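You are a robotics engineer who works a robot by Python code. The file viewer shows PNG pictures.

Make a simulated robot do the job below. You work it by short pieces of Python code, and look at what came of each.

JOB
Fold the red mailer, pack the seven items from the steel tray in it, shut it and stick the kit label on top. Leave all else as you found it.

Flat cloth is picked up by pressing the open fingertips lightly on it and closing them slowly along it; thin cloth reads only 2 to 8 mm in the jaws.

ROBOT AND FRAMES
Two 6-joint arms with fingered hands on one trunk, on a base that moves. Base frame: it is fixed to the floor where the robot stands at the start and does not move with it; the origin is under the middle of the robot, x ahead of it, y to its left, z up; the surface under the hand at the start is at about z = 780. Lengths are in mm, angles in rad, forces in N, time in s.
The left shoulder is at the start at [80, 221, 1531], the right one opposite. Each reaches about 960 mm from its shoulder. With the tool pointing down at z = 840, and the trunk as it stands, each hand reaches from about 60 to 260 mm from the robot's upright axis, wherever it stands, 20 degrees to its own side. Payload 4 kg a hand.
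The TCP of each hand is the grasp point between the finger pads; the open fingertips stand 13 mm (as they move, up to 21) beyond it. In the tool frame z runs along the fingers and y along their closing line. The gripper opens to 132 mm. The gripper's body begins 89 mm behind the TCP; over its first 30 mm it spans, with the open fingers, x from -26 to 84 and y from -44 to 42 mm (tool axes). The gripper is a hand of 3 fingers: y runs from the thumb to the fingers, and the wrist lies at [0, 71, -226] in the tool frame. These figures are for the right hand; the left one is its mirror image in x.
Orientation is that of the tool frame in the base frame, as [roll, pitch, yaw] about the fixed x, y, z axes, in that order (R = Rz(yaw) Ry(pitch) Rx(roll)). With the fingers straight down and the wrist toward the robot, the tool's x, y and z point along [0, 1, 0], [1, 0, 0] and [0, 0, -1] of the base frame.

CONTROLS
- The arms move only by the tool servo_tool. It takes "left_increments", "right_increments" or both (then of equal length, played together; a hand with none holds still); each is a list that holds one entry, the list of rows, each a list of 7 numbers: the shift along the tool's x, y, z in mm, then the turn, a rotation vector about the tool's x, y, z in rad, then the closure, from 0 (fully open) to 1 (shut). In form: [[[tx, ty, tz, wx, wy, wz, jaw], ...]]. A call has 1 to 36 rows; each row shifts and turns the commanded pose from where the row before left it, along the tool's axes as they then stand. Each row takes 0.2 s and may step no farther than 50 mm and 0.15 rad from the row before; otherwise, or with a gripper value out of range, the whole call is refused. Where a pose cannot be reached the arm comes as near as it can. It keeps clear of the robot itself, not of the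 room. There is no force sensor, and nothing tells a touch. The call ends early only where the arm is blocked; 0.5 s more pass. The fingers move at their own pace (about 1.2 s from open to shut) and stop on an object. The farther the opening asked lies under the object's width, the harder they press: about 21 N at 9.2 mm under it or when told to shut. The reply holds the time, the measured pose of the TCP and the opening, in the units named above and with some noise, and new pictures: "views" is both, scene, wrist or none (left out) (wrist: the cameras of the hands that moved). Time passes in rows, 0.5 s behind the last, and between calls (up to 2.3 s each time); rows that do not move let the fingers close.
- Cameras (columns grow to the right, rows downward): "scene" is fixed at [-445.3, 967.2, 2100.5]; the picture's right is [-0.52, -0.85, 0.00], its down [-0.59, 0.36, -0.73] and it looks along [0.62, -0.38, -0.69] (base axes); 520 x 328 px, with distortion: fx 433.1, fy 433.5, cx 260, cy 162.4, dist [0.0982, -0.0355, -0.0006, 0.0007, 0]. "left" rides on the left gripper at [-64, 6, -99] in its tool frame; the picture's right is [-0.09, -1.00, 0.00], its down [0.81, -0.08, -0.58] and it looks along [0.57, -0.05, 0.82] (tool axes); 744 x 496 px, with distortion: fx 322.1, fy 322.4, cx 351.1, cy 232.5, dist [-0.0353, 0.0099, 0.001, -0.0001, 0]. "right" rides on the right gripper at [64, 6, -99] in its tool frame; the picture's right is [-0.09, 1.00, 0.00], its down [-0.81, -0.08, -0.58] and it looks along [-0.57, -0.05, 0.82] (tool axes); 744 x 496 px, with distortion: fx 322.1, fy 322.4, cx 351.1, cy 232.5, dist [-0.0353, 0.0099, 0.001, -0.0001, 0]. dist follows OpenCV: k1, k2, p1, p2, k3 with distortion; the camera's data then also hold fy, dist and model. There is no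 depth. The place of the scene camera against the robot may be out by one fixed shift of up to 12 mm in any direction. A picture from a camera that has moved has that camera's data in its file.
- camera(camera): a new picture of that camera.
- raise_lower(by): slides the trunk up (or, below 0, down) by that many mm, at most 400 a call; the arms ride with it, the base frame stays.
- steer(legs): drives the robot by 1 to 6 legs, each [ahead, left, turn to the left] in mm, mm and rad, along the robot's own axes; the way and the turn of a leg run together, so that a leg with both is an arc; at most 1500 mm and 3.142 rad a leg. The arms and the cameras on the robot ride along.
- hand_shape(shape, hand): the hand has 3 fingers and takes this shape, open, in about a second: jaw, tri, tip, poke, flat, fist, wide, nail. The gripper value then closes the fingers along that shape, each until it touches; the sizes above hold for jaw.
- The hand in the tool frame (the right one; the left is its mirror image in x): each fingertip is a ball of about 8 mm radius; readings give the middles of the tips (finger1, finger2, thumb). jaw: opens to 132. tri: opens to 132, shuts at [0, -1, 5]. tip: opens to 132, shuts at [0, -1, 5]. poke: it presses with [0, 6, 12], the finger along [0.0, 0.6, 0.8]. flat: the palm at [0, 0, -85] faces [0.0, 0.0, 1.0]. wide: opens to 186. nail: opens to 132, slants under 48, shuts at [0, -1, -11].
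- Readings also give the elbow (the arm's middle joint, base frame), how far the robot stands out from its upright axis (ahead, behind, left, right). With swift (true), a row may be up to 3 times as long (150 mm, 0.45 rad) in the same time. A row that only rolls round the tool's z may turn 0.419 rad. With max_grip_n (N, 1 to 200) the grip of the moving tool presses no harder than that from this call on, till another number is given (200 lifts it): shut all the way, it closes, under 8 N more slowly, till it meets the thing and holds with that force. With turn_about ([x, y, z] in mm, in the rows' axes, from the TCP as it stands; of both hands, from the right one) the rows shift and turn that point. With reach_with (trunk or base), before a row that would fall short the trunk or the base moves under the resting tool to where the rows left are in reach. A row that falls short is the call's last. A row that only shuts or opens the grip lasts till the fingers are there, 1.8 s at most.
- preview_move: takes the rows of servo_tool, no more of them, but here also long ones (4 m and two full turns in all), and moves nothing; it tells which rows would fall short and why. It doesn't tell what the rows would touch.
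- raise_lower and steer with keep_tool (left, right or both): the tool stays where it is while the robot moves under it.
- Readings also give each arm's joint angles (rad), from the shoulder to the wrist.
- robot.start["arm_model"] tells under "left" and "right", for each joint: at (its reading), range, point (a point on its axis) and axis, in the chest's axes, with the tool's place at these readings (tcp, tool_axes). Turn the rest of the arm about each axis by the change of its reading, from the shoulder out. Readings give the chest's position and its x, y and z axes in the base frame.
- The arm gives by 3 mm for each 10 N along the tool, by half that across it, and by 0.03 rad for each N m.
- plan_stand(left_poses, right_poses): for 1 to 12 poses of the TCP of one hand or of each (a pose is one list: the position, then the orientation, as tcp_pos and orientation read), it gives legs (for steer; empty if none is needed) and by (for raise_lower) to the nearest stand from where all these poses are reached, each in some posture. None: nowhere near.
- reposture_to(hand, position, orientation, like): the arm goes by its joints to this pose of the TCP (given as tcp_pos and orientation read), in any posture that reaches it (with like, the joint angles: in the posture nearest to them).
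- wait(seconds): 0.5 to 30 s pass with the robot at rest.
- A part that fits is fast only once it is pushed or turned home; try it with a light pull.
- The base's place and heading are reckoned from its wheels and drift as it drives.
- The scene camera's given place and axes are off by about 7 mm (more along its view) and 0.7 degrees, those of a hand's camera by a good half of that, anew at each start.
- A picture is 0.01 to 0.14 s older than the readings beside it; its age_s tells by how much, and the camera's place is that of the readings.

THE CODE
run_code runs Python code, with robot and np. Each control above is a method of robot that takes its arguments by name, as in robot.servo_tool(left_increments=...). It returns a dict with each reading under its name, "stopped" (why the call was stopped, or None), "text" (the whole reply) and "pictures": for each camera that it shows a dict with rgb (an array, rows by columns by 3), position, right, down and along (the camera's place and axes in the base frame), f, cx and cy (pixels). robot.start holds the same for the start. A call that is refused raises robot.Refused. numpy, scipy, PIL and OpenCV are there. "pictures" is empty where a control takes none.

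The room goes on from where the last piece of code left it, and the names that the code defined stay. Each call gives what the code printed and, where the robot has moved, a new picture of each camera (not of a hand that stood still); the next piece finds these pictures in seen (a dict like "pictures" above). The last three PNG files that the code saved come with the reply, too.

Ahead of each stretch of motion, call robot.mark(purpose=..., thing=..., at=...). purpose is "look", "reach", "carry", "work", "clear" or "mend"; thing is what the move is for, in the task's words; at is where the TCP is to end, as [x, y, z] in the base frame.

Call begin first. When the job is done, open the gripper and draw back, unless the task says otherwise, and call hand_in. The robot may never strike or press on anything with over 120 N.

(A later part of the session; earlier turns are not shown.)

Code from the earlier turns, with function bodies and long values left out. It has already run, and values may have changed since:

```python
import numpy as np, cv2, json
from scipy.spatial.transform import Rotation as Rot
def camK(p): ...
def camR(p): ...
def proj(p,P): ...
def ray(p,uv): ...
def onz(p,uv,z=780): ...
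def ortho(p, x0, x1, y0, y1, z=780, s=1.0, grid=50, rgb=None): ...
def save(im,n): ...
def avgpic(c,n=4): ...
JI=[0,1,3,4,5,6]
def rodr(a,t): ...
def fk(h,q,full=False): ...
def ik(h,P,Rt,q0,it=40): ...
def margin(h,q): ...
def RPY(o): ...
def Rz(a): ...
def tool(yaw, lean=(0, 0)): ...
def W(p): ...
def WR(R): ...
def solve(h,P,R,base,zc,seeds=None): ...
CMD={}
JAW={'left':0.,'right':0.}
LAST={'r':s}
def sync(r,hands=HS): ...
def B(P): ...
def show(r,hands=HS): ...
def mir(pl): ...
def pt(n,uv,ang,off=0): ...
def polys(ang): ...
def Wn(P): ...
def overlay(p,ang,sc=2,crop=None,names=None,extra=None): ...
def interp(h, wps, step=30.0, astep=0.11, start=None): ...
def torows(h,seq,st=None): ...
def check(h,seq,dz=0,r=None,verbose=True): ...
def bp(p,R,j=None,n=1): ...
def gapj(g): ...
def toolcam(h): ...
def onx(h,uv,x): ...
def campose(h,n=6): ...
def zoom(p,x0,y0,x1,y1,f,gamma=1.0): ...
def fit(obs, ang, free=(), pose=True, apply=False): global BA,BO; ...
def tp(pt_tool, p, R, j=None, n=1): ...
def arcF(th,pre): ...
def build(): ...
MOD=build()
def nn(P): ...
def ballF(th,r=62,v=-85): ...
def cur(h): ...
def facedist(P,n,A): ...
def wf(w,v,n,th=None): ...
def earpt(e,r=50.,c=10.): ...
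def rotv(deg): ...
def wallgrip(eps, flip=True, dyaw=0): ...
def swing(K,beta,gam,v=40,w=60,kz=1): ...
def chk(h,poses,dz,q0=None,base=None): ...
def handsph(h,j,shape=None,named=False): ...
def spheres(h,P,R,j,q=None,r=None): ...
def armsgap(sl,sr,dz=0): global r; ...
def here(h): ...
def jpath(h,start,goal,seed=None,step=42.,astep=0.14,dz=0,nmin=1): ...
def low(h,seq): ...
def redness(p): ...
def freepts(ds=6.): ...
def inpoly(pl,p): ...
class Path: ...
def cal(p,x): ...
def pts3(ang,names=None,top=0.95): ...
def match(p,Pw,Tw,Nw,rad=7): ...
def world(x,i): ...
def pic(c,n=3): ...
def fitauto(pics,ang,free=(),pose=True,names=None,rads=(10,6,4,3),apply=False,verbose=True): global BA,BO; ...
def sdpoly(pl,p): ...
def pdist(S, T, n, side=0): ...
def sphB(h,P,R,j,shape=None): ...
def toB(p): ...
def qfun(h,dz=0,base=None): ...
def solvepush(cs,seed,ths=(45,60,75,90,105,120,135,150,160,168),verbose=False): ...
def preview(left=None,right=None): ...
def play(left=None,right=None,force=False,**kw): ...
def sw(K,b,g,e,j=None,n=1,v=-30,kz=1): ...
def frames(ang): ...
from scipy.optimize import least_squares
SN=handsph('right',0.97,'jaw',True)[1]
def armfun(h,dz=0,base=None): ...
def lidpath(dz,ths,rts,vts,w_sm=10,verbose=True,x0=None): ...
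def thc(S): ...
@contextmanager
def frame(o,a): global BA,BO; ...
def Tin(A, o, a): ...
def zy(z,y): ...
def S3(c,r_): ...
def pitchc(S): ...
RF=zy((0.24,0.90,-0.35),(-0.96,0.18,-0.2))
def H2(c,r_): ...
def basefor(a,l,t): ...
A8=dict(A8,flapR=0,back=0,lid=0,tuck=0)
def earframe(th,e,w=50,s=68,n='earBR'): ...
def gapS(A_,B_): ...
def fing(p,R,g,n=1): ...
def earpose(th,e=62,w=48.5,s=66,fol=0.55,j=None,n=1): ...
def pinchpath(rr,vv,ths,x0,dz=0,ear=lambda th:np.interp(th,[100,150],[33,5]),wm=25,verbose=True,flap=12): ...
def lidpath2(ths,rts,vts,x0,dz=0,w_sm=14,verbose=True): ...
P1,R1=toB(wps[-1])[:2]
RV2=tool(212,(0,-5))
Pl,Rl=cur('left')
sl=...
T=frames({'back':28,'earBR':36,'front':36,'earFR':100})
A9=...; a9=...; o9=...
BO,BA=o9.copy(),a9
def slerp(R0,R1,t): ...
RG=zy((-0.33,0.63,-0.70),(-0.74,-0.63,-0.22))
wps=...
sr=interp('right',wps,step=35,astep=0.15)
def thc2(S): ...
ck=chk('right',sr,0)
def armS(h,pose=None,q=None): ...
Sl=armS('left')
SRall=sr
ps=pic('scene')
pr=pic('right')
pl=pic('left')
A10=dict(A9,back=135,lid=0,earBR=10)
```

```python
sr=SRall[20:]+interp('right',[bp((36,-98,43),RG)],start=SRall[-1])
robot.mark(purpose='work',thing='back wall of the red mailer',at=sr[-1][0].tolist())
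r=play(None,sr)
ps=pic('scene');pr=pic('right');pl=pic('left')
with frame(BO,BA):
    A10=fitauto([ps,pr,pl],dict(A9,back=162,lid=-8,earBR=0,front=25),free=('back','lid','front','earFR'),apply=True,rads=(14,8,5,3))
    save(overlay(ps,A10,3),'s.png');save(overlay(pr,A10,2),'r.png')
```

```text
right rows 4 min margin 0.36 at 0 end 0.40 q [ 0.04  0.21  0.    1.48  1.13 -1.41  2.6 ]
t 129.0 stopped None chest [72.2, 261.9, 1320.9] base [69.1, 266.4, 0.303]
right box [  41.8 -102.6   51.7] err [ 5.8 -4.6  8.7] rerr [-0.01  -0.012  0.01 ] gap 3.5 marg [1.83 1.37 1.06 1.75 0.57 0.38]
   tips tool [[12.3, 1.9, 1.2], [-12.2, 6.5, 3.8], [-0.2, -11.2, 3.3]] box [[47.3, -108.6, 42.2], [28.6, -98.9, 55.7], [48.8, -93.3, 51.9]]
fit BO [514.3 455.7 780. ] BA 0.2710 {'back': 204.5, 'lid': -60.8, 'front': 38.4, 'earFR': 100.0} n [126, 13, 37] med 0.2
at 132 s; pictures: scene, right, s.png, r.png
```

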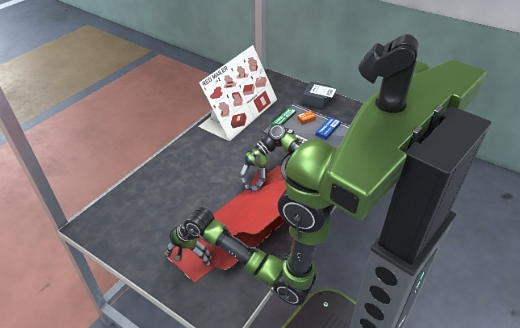

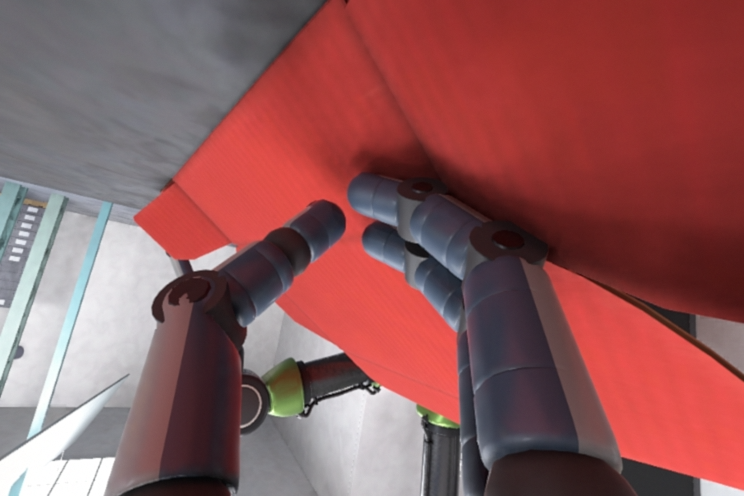

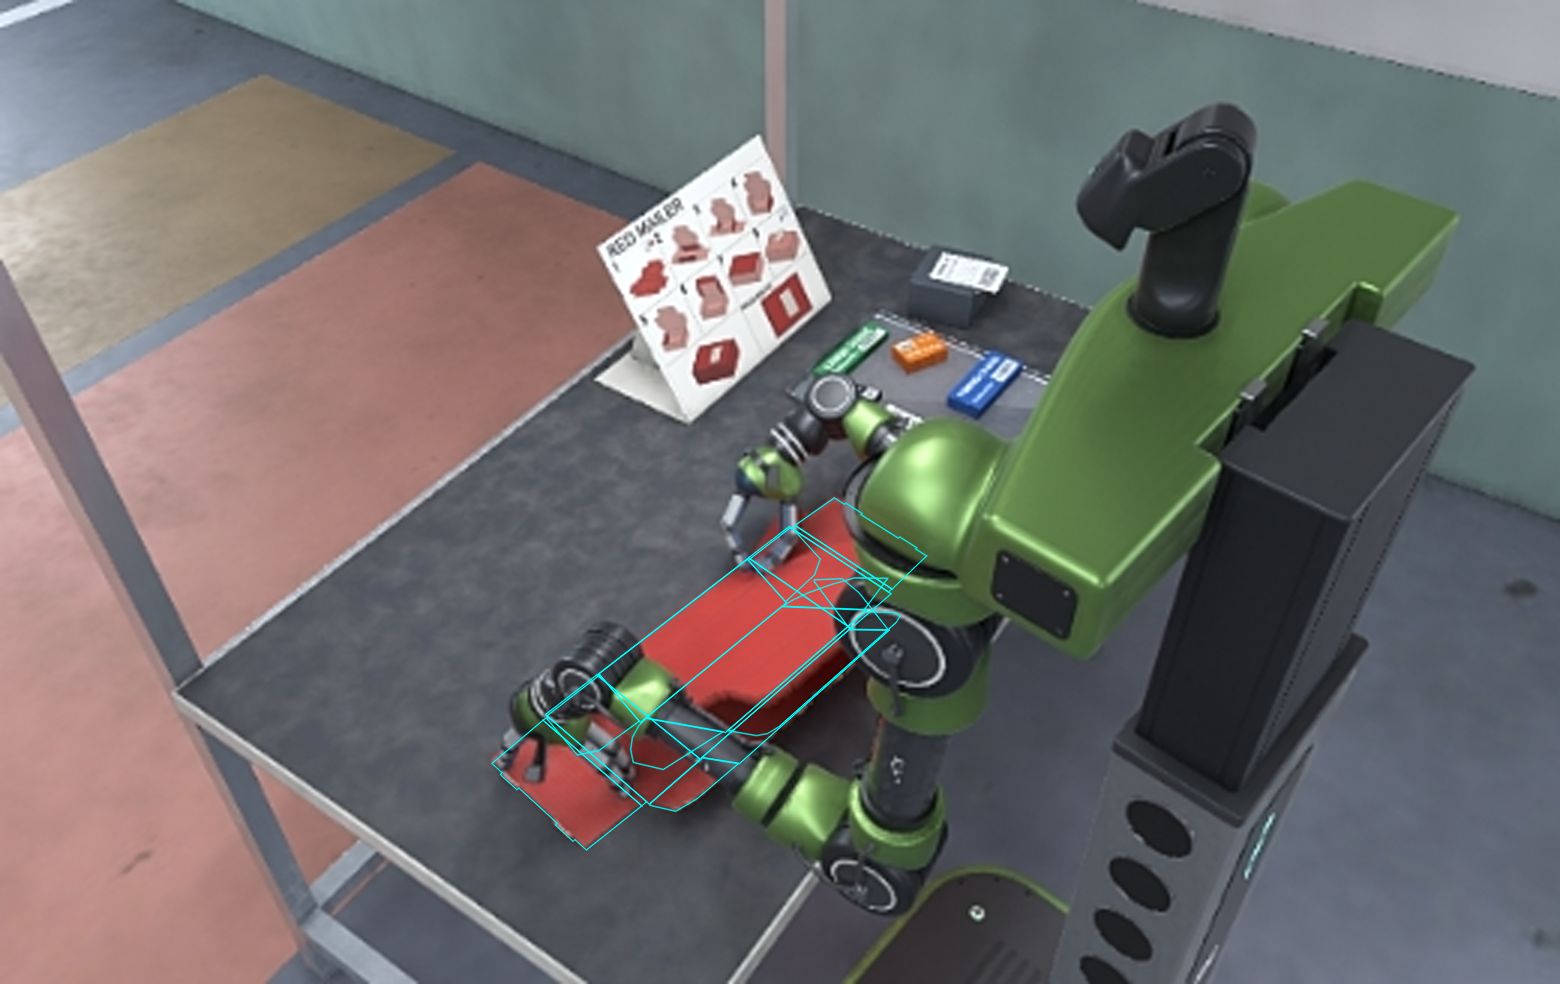

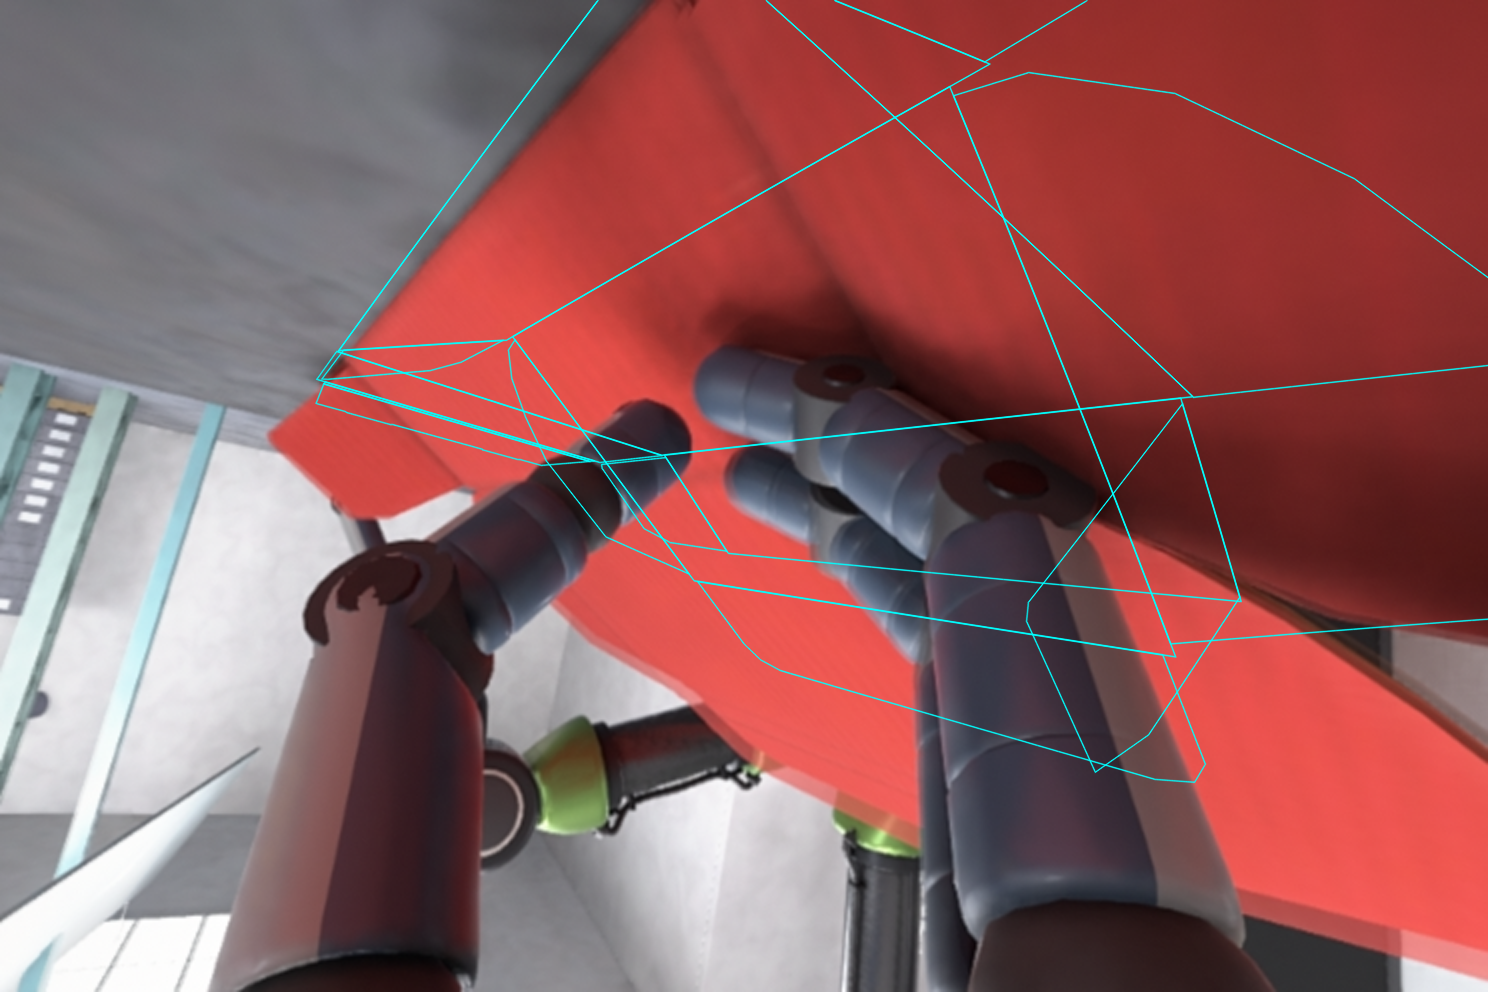

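```python
ps=pic('scene',2);pr=pic('right',2);pl=pic('left',2)
with frame(BO,BA):
    obs=[(pr,'back',(93,-136.5),H2(686,3)),(pr,'back',(93,136.5),H2(335,372)),(pr,'earBL',(95,222),H2(270,435)),(pr,'back',(174.5,136.5),H2(468,487)),(ps,'inL',(-85,311.5),S3(587,847)),(ps,'inL',(85,311.5),S3(492,763))]
    A10=fit(obs,dict(A9,back=148,lid=0,earBR=-10,earBL=-10,front=32),free=('back','earBL','dz','roll'),apply=True)
    save(overlay(ps,A10,3),'s.png');save(overlay(pr,A10,2),'r.png');save(overlay(pl,A10,2),'l.png')
print(robot.camera(camera='scene')['time_s'])
```

```text
BO [512.1 452.6 780. ] BA 0.2565 {'back': np.float64(151.7), 'earBL': np.float64(-22.3), 'dz': np.float64(10.1), 'roll': np.float64(-0.2)} res [-0.1  0.1  0.4 -1.6  0.4  0.4 -0.1  0.2 -0.7 -1.1 -0.  -2.4]
Traceback (most recent call last):
  File "code93", line 6, in <module>
    print(robot.camera(camera='scene')['time_s'])
          ~~~~~~~~~~~~~~~~~~~~~~~~~~~~^^^^^^^^^^
KeyError: 'time_s'
at 132 s; pictures: s.png, r.png, l.png
```

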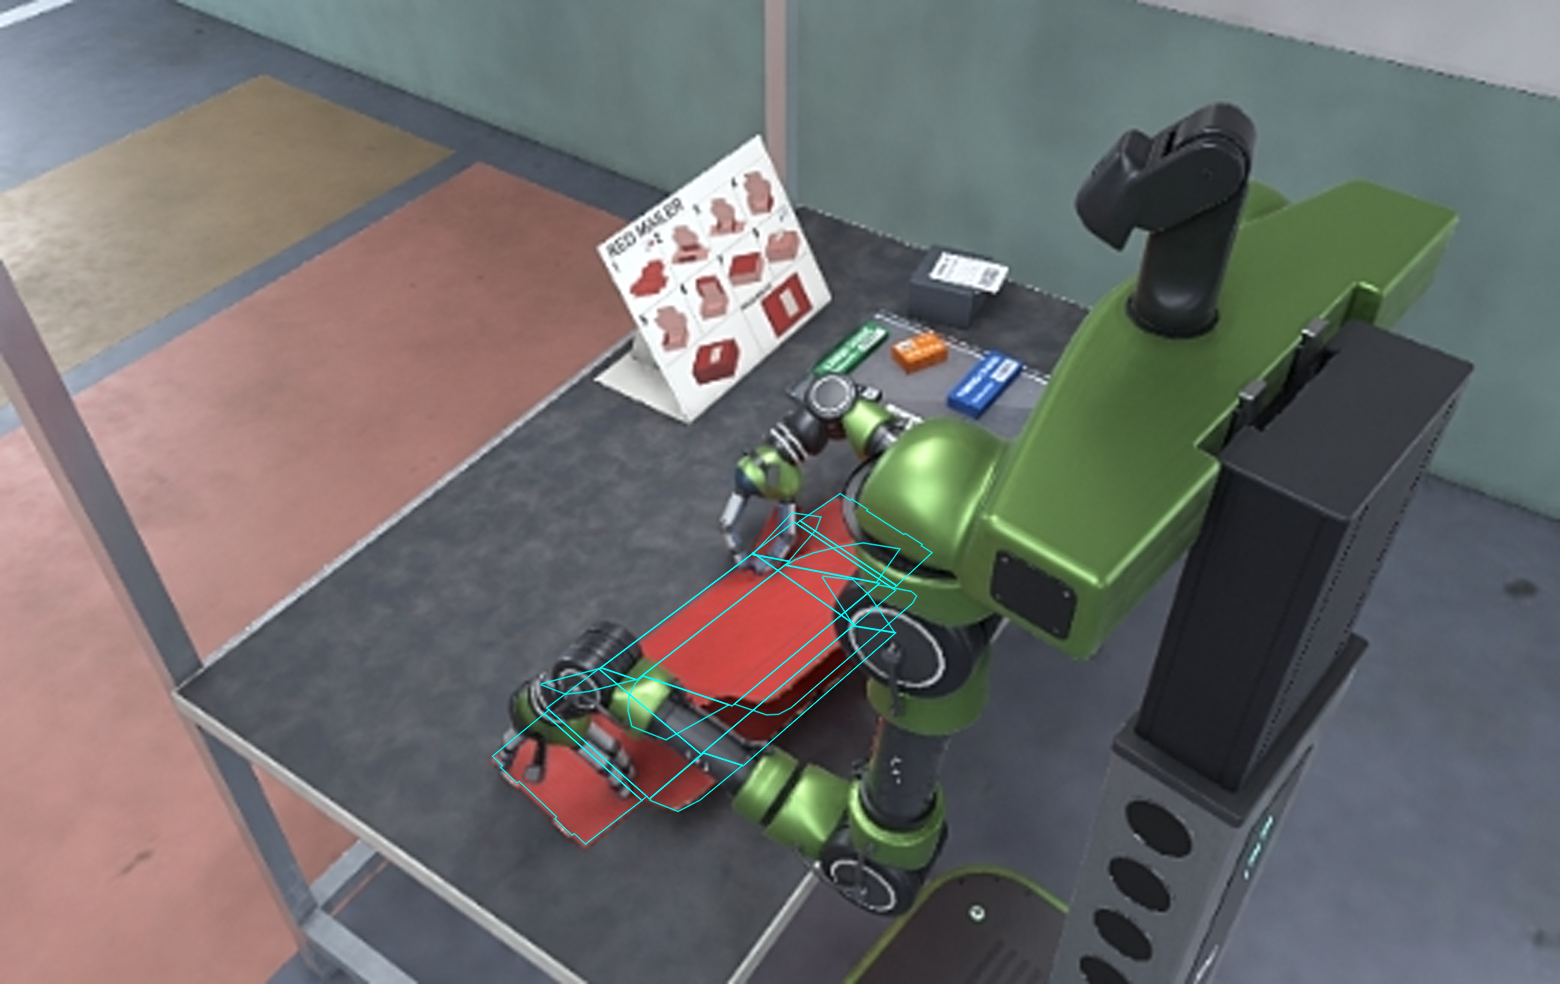

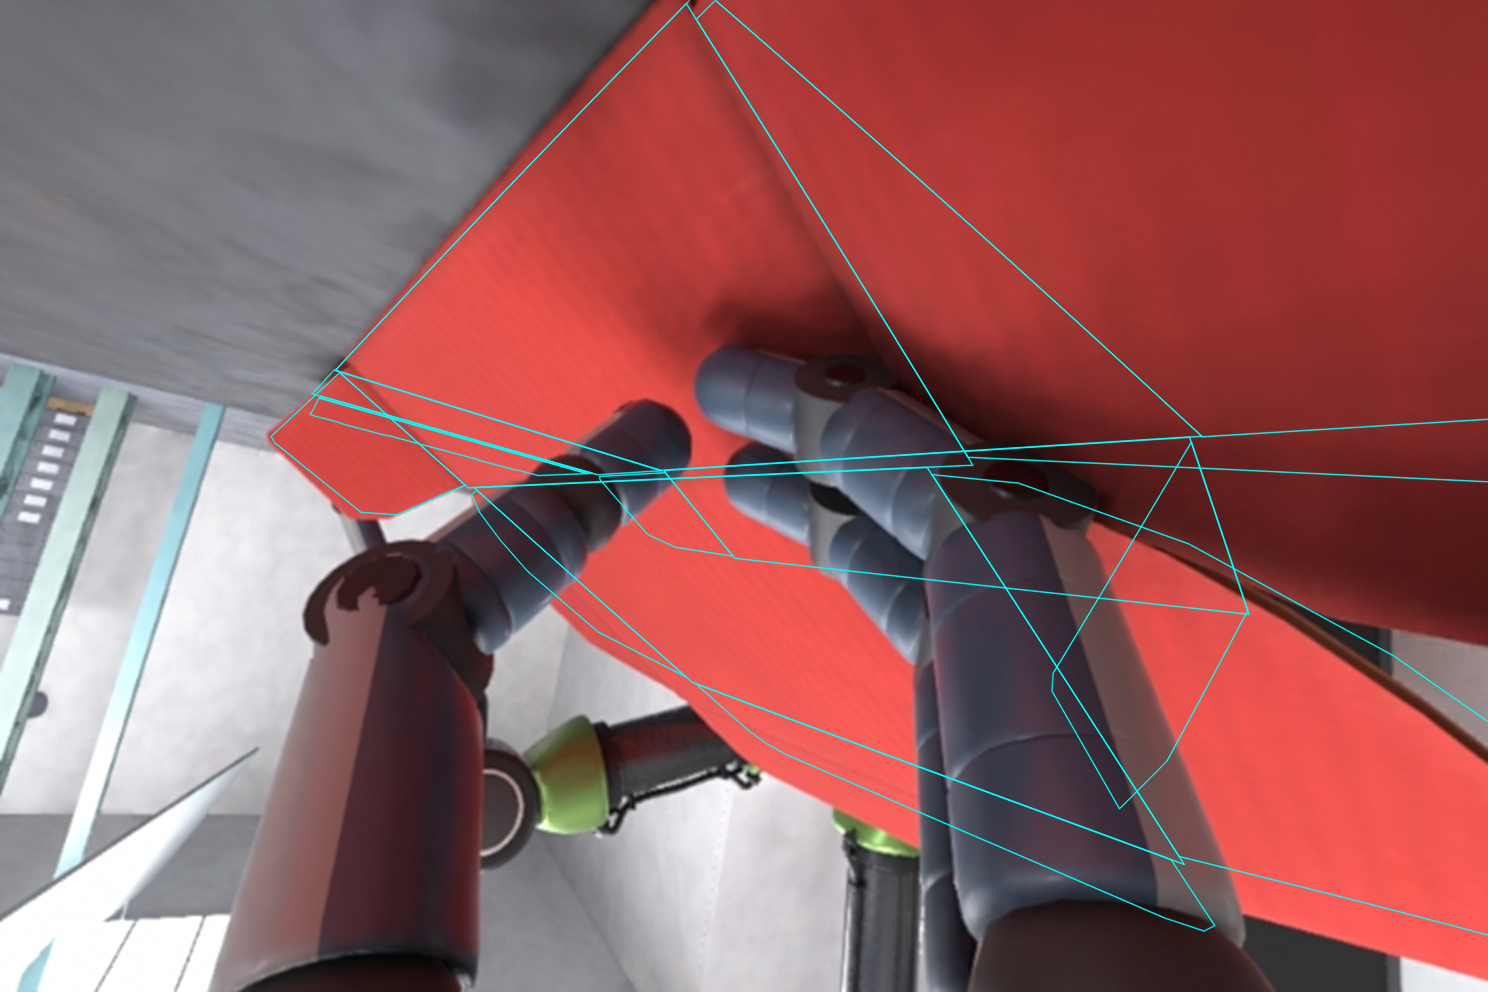

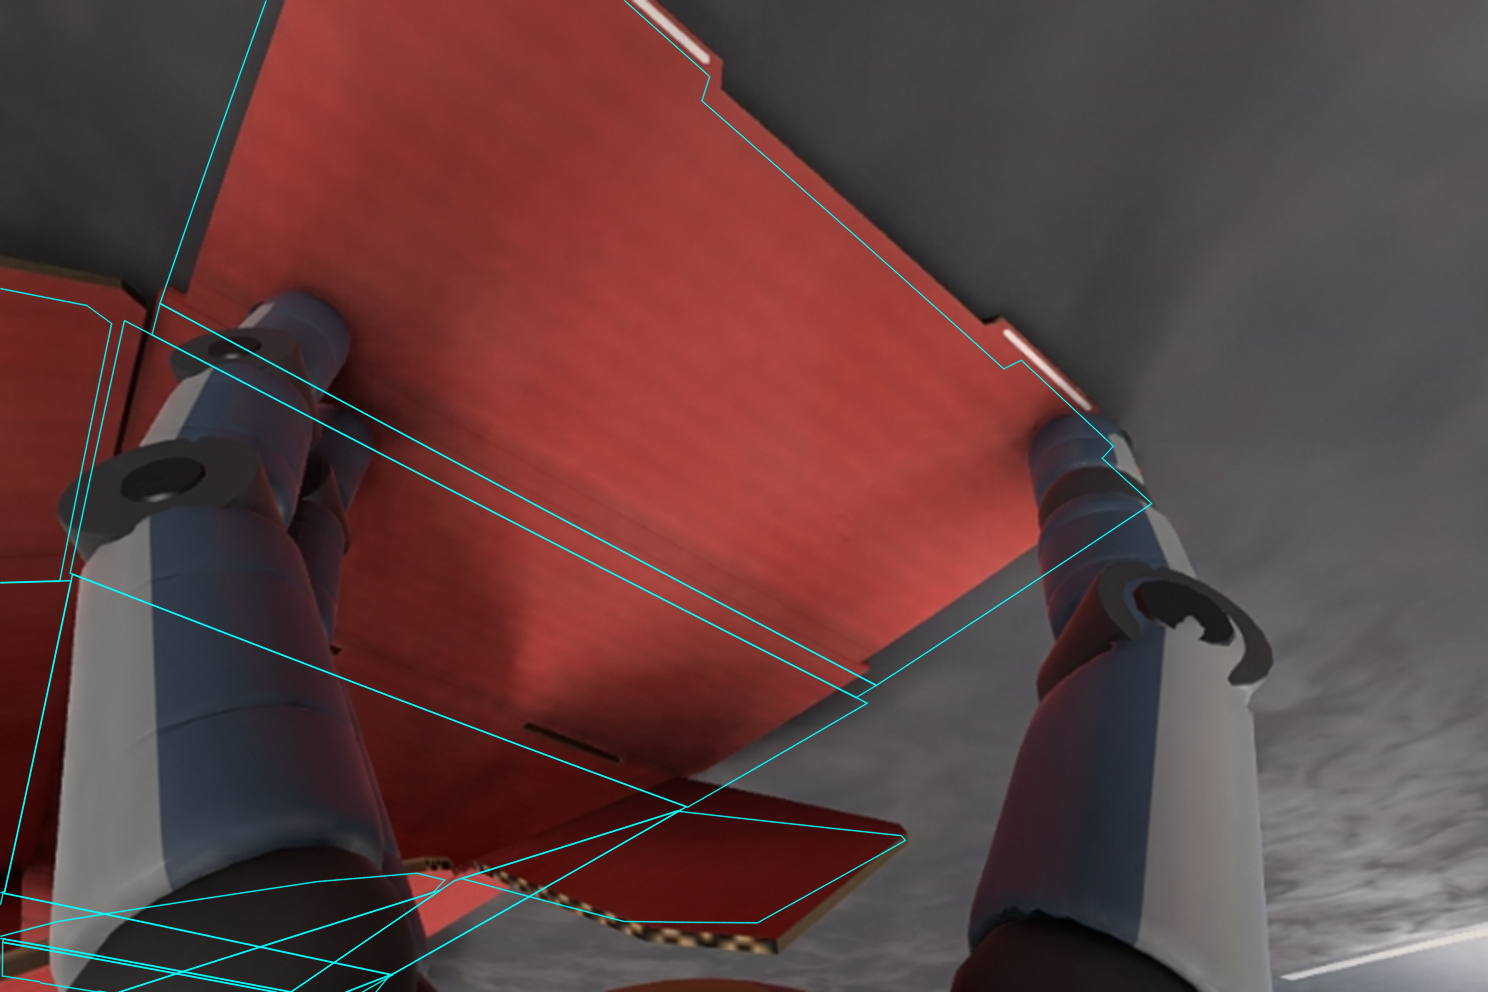

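```python
robot.mark(purpose='work',thing='back wall of the red mailer',at=W((41,-101,50)).tolist())
r=play(None,interp('right',[bp((40,-101,49),RG)]))
r=robot.wait(seconds=5);show(r,['right'])
sr=interp('right',[bp(p,RG) for p in[(52,-100,63),(68,-101,77),(88,-103,88),(110,-106,96),(132,-110,96),(152,-116,88),(168,-124,78)]],step=35)
print([thc2(sphB('right',*toB(p)))[:3] for p in sr])
robot.mark(purpose='clear',thing='back wall of the red mailer',at=sr[-1][0].tolist())
r=play(None,sr)
ps=pic('scene');pr=pic('right');pl=pic('left')
save(overlay(ps,dict(A9,back=70,lid=0,earBR=10),3),'s.png')
```

```text
right rows 1 min margin 0.39 at 0 end 0.39 q [ 0.04  0.22  0.    1.48  1.13 -1.42  2.62]
t 132.5 stopped None chest [72.2, 263.2, 1320.9] base [68.9, 266.5, 0.303]
right box [  43.4 -101.2   52.5] err [ 3.4 -0.2  3.5] rerr [ 0.002 -0.013  0.006] gap 4.6 marg [1.83 1.37 1.06 1.74 0.58 0.38]
   tips tool [[12.0, 14.2, 6.9], [-11.6, 10.2, 5.3], [-0.2, -11.2, 3.3]] box [[37.8, -111.2, 36.3], [27.3, -99.2, 54.2], [50.4, -91.9, 52.9]]
t 137.5 stopped None chest [72.9, 262.4, 1321.4] base [69.0, 266.4, 0.303]
right box [  43.1 -101.    53.6] err [ 3.1 -0.   4.6] rerr [-0.007 -0.007  0.009] gap 4.7 marg [1.83 1.37 1.06 1.74 0.57 0.37]
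   tips tool [[11.9, 10.3, 4.5], [-11.6, 10.2, 5.3], [-0.2, -11.2, 3.3]] box [[41.1, -110.1, 40.2], [27.0, -99.1, 55.4], [50.1, -91.7, 53.8]]
[(140.9, 'f100', 'back'), (124.2, 'f200', 'lid'), (110.7, 'f210', 'lid'), (99.0, 'f220', 'flapR'), (88.8, 'f220', 'flapR'), (79.1, 'f220', 'flapR'), (70.3, 'f220', 'flapR')]
right rows 7 min margin 0.34 at 2 end 0.53 q [ 0.08  0.62  0.    0.94  1.16 -1.39  2.47]
t 139.5 stopped None chest [72.9, 264.7, 1321.0] base [69.0, 266.4, 0.303]
right box [ 168.6 -125.4   76.3] err [ 0.6 -1.4 -1.7] rerr [-0.003  0.001  0.007] gap 4.8 marg [1.79 1.56 0.94 1.71 0.6  0.52]
   tips tool [[11.8, 9.9, 5.3], [-11.6, 10.2, 5.3], [-0.2, -11.2, 3.3]] box [[166.4, -133.6, 62.4], [152.5, -123.4, 78.2], [175.6, -116.1, 76.5]]
at 140 s; pictures: scene, right, s.png
```

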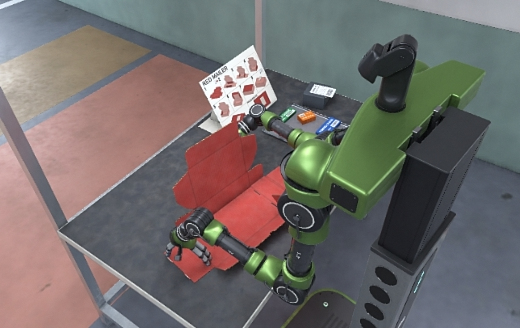

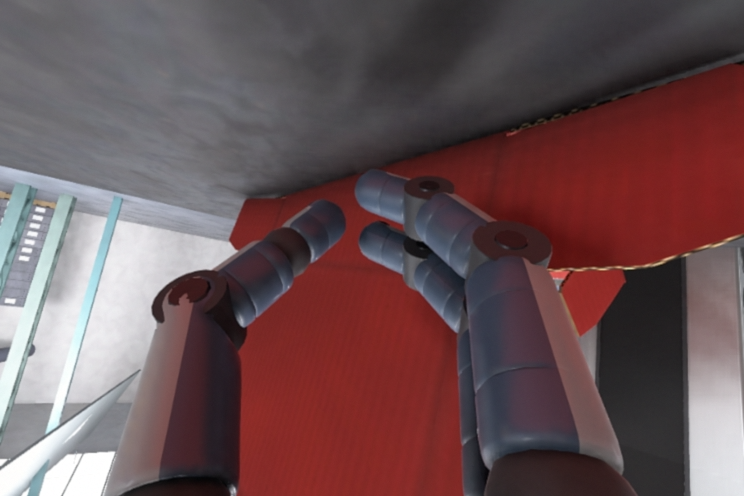

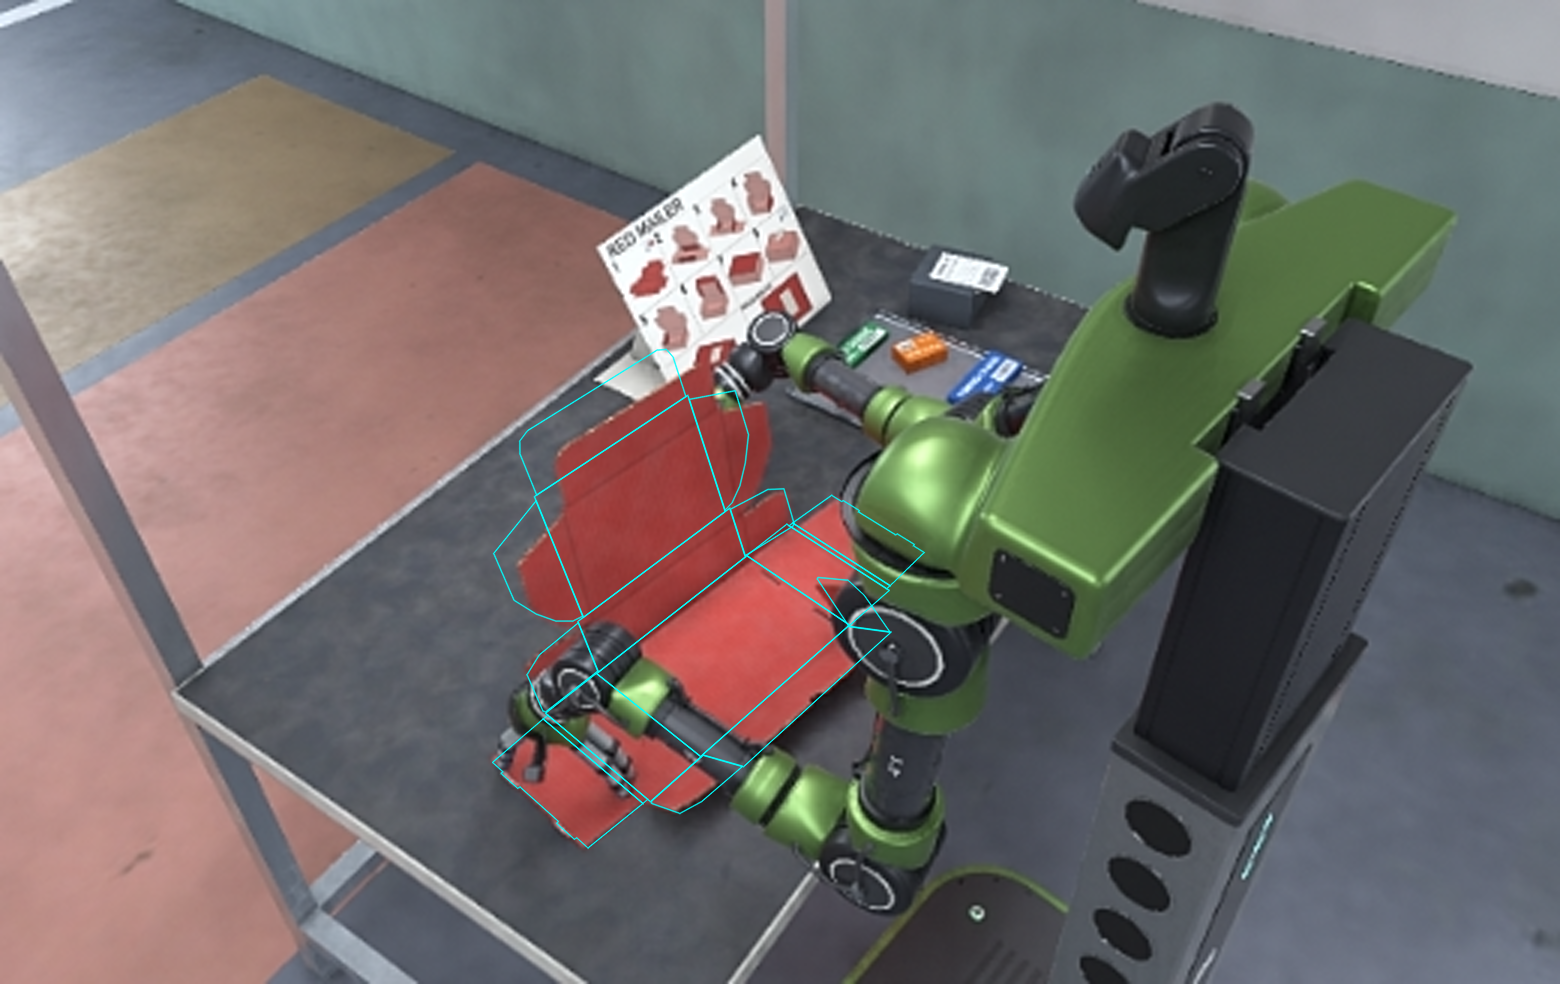

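```python
with frame(BO,BA):
    A11=fitauto([ps,pr,pl],dict(A9,back=81,lid=0,earBR=5,earBL=-8,front=32,earFR=100),free=('back','lid','front','earFR','earBR','earBL','flapR','flapL'),apply=True,rads=(10,6,4,3));o11,a11=BO.copy(),BA
    save(overlay(ps,A11,3),'s.png');save(overlay(pr,A11,2),'r.png');save(overlay(pl,A11,2),'l.png')
```

```text
fit BO [513.4 454.4 780. ] BA 0.2677 {'back': 80.6, 'lid': 1.3, 'front': 32.4, 'earFR': 102.6, 'earBR': 0.3, 'earBL': -12.8, 'flapR': 3.6, 'flapL': -2.1} n [239, 46, 21] med 0.19
at 140 s; pictures: s.png, r.png, l.png
```

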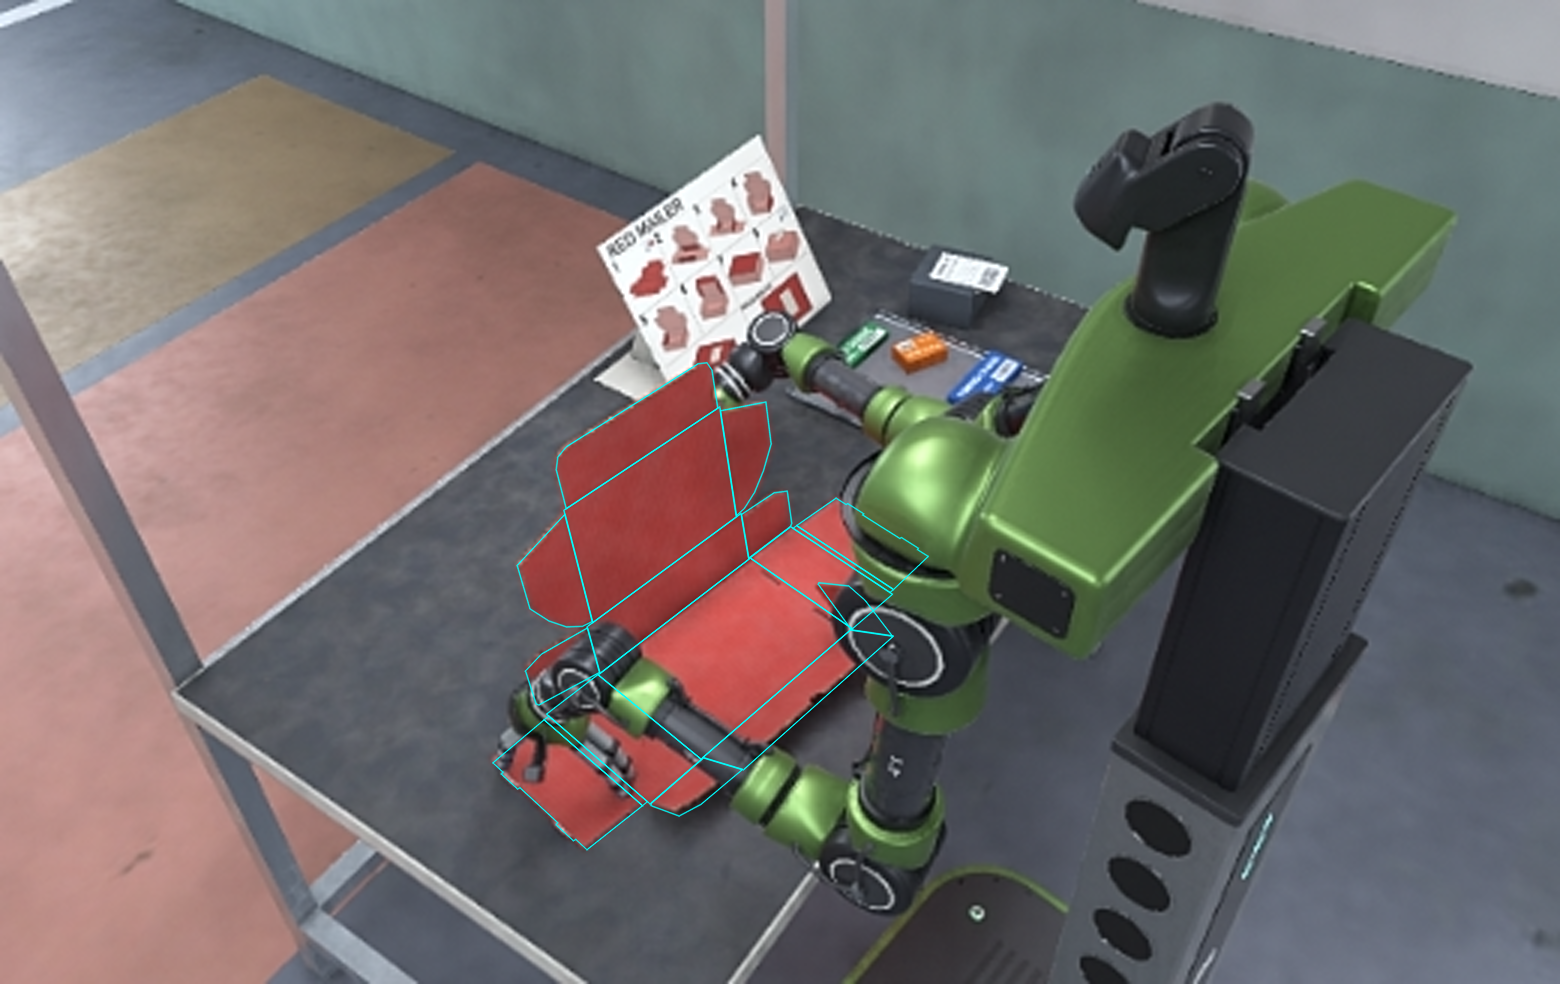

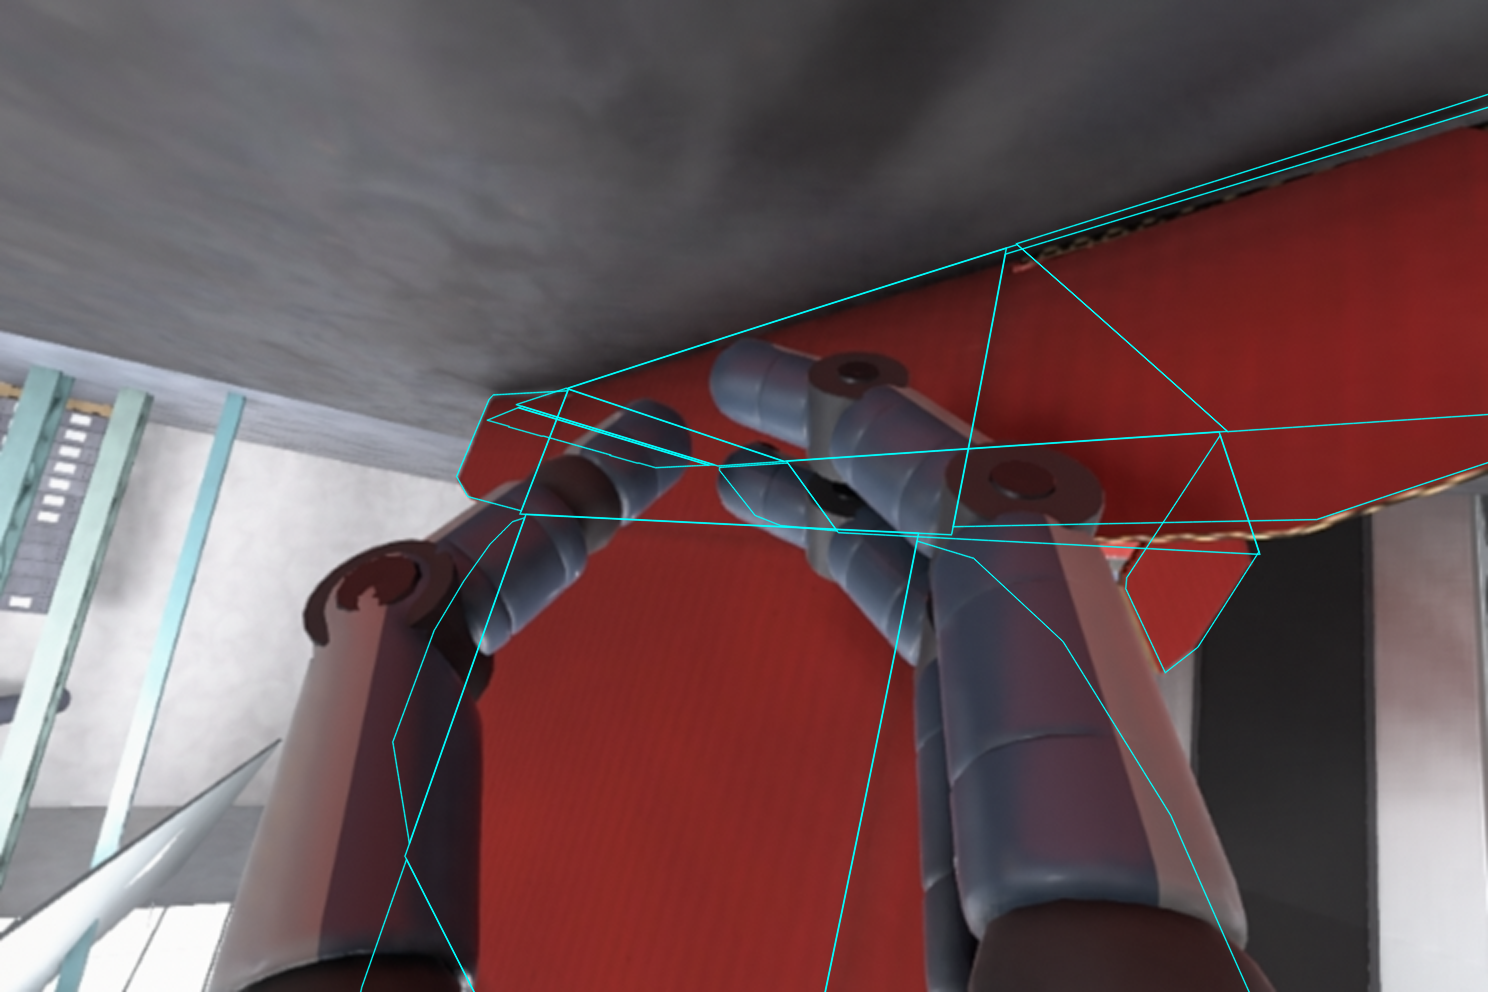

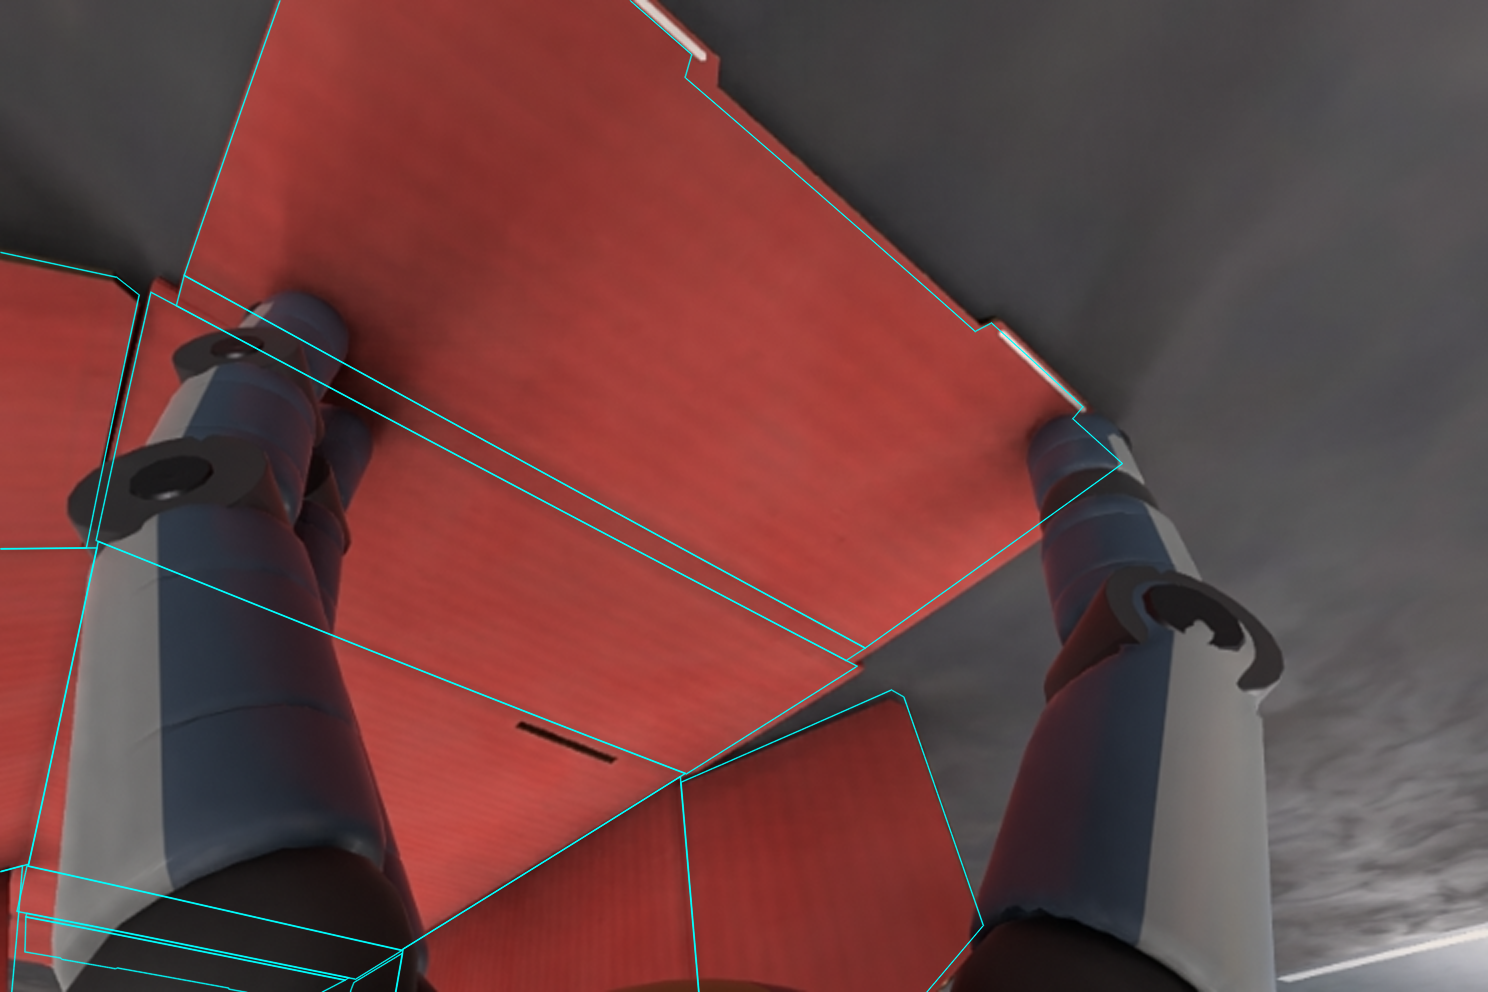

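```python
BO,BA=np.array([514.5,455.0,780.]),0.270
def earsweep(h,ear,es,base,x0,dz=0,w_t=24,s_t=62,w_sm=12,verbose=True,others=('back','lid','flapR','earFR','front','tuck'),other=None,jaw=0.97,bs=None,zmin=5,mm=0.25):
    f,inv=armfun(h,dz,bs);prev=x0;out=[];sg=-1 if ear[-1]=='R' else 1;su=1 if ear[3]=='B' else -1
    for e in es:
        A=dict(base(e) if callable(base) else base);A[ear]=e;T=frames(A);Re,te=T[ear]
        def res(x):
            P,R,q,FA=f(x);S=sphB(h,P,R,jaw,'jaw');SA=np.r_[S,FA];m=margin(h,q);m[2]=min(m[2],q[3]-0.35)
            lt=(S[[0,9,18],:3]-te)@Re;g=-lt[:,2]-9.5;wt=np.exp(-(g-g.min())/3);wt/=wt.sum();l=wt@lt
            o=[[g.min()*1.5,(su*l[0]-93-w_t)*0.3,(sg*l[1]-136.5-s_t)*0.35],np.minimum(0,pdist(SA,T,ear,-1))*1.5]
            o+=[np.minimum(0,pdist(SA,T,n)-7) for n in others]
            if other is not None: o.append(np.minimum(0,gapS(SA,other).min(1)-20))
            o+=[np.minimum(0,S[:,2]-S[:,3]-zmin),np.minimum(0,m-mm)*100,[min(0,q[1]+0.4)*100],(x-prev)*w_sm]
            return np.concatenate(o)
        so=least_squares(res,prev,max_nfev=60);prev=so.x;P,R,q,FA=f(prev);S=sphB(h,P,R,jaw,'jaw');d=pdist(S,T,ear,-1);l=(S[d.argmin(),:3]-te)@Re
        if verbose: print(e,P.round(0),'z',R[:,2].round(2),'y',R[:,1].round(2),SN[d.argmin()],'w %.0f s %.0f d %.0f'%(su*l[0]-93,sg*l[1]-136.5,d.min()),'cost %.0f'%so.cost,'q',prev.round(2))
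        out.append((e,P,R,q))
    return out
f,inv=armfun('right',0)
x0=inv(np.array([125,-205,30.]),zy((0.0,0.75,-0.66),(-0.9,-0.3,-0.3)),r['right_joint angles'])[0][JI]
bs_=lambda e:dict(back=np.interp(e,[0,30,90,160],[81,86,82,74]),front=32,earFR=103)
OE=earsweep('right','earBR',[0,20,40,60,80,100,120,135,148,160],bs_,x0)
```

```text
0 [ 126. -219.   28.] z [-0.2   0.62 -0.76] y [-0.75 -0.59 -0.28] f201 w 33 s 88 d -2 cost 44 q [ 0.26  0.4   1.18  1.15 -1.45  2.33]
20 [ 100. -201.   28.] z [-0.27  0.62 -0.74] y [-0.71 -0.65 -0.28] f210 w 35 s 82 d -0 cost 1 q [ 0.23  0.37  1.21  1.17 -1.51  2.34]
40 [  79. -192.   28.] z [-0.33  0.62 -0.72] y [-0.68 -0.68 -0.27] f200 w 25 s 62 d 0 cost 0 q [ 0.22  0.35  1.23  1.19 -1.56  2.36]
60 [  57. -180.   29.] z [-0.39  0.63 -0.68] y [-0.66 -0.7  -0.27] f200 w 24 s 70 d 0 cost 0 q [ 0.21  0.33  1.25  1.21 -1.61  2.38]
80 [  35. -167.   33.] z [-0.45  0.63 -0.64] y [-0.63 -0.73 -0.27] th00 w 24 s 60 d 0 cost 0 q [ 0.19  0.31  1.27  1.25 -1.66  2.41]
100 [  31. -146.   35.] z [-0.43  0.7  -0.57] y [-0.67 -0.67 -0.31] th10 w 41 s 47 d -0 cost 1 q [ 0.18  0.27  1.26  1.33 -1.6   2.43]
120 [  35. -125.   35.] z [-0.32  0.82 -0.48] y [-0.75 -0.52 -0.4 ] th10 w 41 s 47 d -1 cost 4 q [ 0.17  0.21  1.27  1.47 -1.46  2.4 ]
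135 [  43. -109.   35.] z [-0.18  0.88 -0.43] y [-0.78 -0.4  -0.49] th10 w 42 s 48 d -1 cost 4 q [ 0.16  0.14  1.31  1.58 -1.33  2.32]
148 [ 52. -98.  34.] z [-0.06  0.89 -0.45] y [-0.74 -0.35 -0.58] th10 w 44 s 49 d -1 cost 3 q [ 0.13  0.1   1.36  1.63 -1.23  2.19]
160 [ 64. -88.  35.] z [ 0.02  0.86 -0.51] y [-0.66 -0.37 -0.65] th10 w 50 s 54 d -0 cost 2 q [ 0.09  0.08  1.4   1.64 -1.18  2.06]
at 140 s; pictures: none, as the robot has not moved
```

```python
def earang(S,ear,base,lo=-20,hi=185):
    # smallest ear angle that clears the hand
    for e in np.arange(hi,lo,-1.):
        A=dict(base);A[ear]=e;T=frames(A);d=pdist(S,T,ear,-1)
        if d.min()<0:
            Re,te=T[ear];l=(S[d.argmin(),:3]-te)@Re;return e,SN[d.argmin()],round(abs(l[0])-93),round(abs(l[1])-136.5)
Ra=zy((-0.25,0.64,-0.73),(-0.78,-0.58,-0.24));Rb=zy((-0.25,0.74,-0.62),(-0.85,-0.47,-0.22));Rc=zy((0.12,0.84,-0.53),(-0.93,-0.1,-0.36))
wps=[bp((160,-180,55),Ra),bp((136,-212,30),Ra),bp((112,-208,28),Ra),bp((88,-199,28),Ra),bp((64,-186,28),Ra),bp((42,-168,28),slerp(Ra,Rb,.6)),bp((28,-146,28),Rb),bp((27,-122,28),slerp(Rb,Rc,.35)),bp((36,-103,28),slerp(Rb,Rc,.7)),bp((48,-91,28),Rc),bp((60,-85,28),Rc)]
sr=interp('right',wps,step=35,astep=0.15);ck=chk('right',sr,0)
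for p,c,lo in zip(sr,ck,low('right',sr)):
    S=sphB('right',*toB(p));A=dict(back=81,front=32,earFR=103);T=frames(A)
    print(B(p[0]).round(0),earang(S,'earBR',A),earang(S,'earBR',dict(A,back=72)),'m %.2f low %.0f'%(c[0],lo),[round(pdist(S,T,k).min()) for k in('back','flapR','earFR')])
```

```text
[ 166. -152.   66.] (np.float64(185.0), 'th00', 75, 0) None m 0.54 low 44 [38, 28, 191]
[ 160. -180.   55.] (np.float64(-17.0), 'f211', 76, 74) (np.float64(-8.0), 'f211', 80, 69) m 0.56 low 32 [48, 45, 193]
[ 148. -196.   42.] (np.float64(-5.0), 'f212', 68, 94) (np.float64(1.0), 'f212', 70, 92) m 0.59 low 20 [54, 58, 189]
[ 136. -212.   30.] (np.float64(-3.0), 'f210', 42, 91) (np.float64(2.0), 'f210', 44, 90) m 0.57 low 7 [65, 73, 188]
[ 112. -208.   28.] (np.float64(13.0), 'f210', 37, 86) (np.float64(16.0), 'f210', 35, 87) m 0.55 low 5 [56, 58, 166]
[  88. -199.   28.] (np.float64(31.0), 'f200', 24, 63) (np.float64(34.0), 'f200', 20, 65) m 0.54 low 5 [44, 41, 142]
[  64. -186.   28.] (np.float64(55.0), 'f200', 21, 66) (np.float64(56.0), 'f200', 13, 68) m 0.52 low 5 [35, 29, 116]
[  42. -168.   28.] (np.float64(76.0), 'f200', 18, 75) (np.float64(76.0), 'f200', 7, 77) m 0.44 low 5 [30, 30, 89]
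[  28. -146.   28.] (np.float64(98.0), 'th00', 16, 61) (np.float64(98.0), 'th00', 6, 62) m 0.38 low 5 [24, 31, 67]
[  27. -122.   28.] (np.float64(118.0), 'th00', 17, 65) (np.float64(117.0), 'th00', 7, 66) m 0.36 low 4 [22, 31, 50]
[  36. -103.   28.] (np.float64(137.0), 'th10', 35, 50) (np.float64(135.0), 'th00', 11, 67) m 0.37 low 4 [17, 26, 42]
[ 48. -91.  28.] (np.float64(153.0), 'th10', 37, 48) (np.float64(149.0), 'th00', 15, 66) m 0.39 low 4 [9, 20, 46]
[ 60. -85.  28.] (np.float64(185.0), 'th20', 61, 20) (np.float64(162.0), 'th10', 36, 50) m 0.39 low 4 [-2, 10, 56]
at 140 s; pictures: none, as the robot has not moved
```

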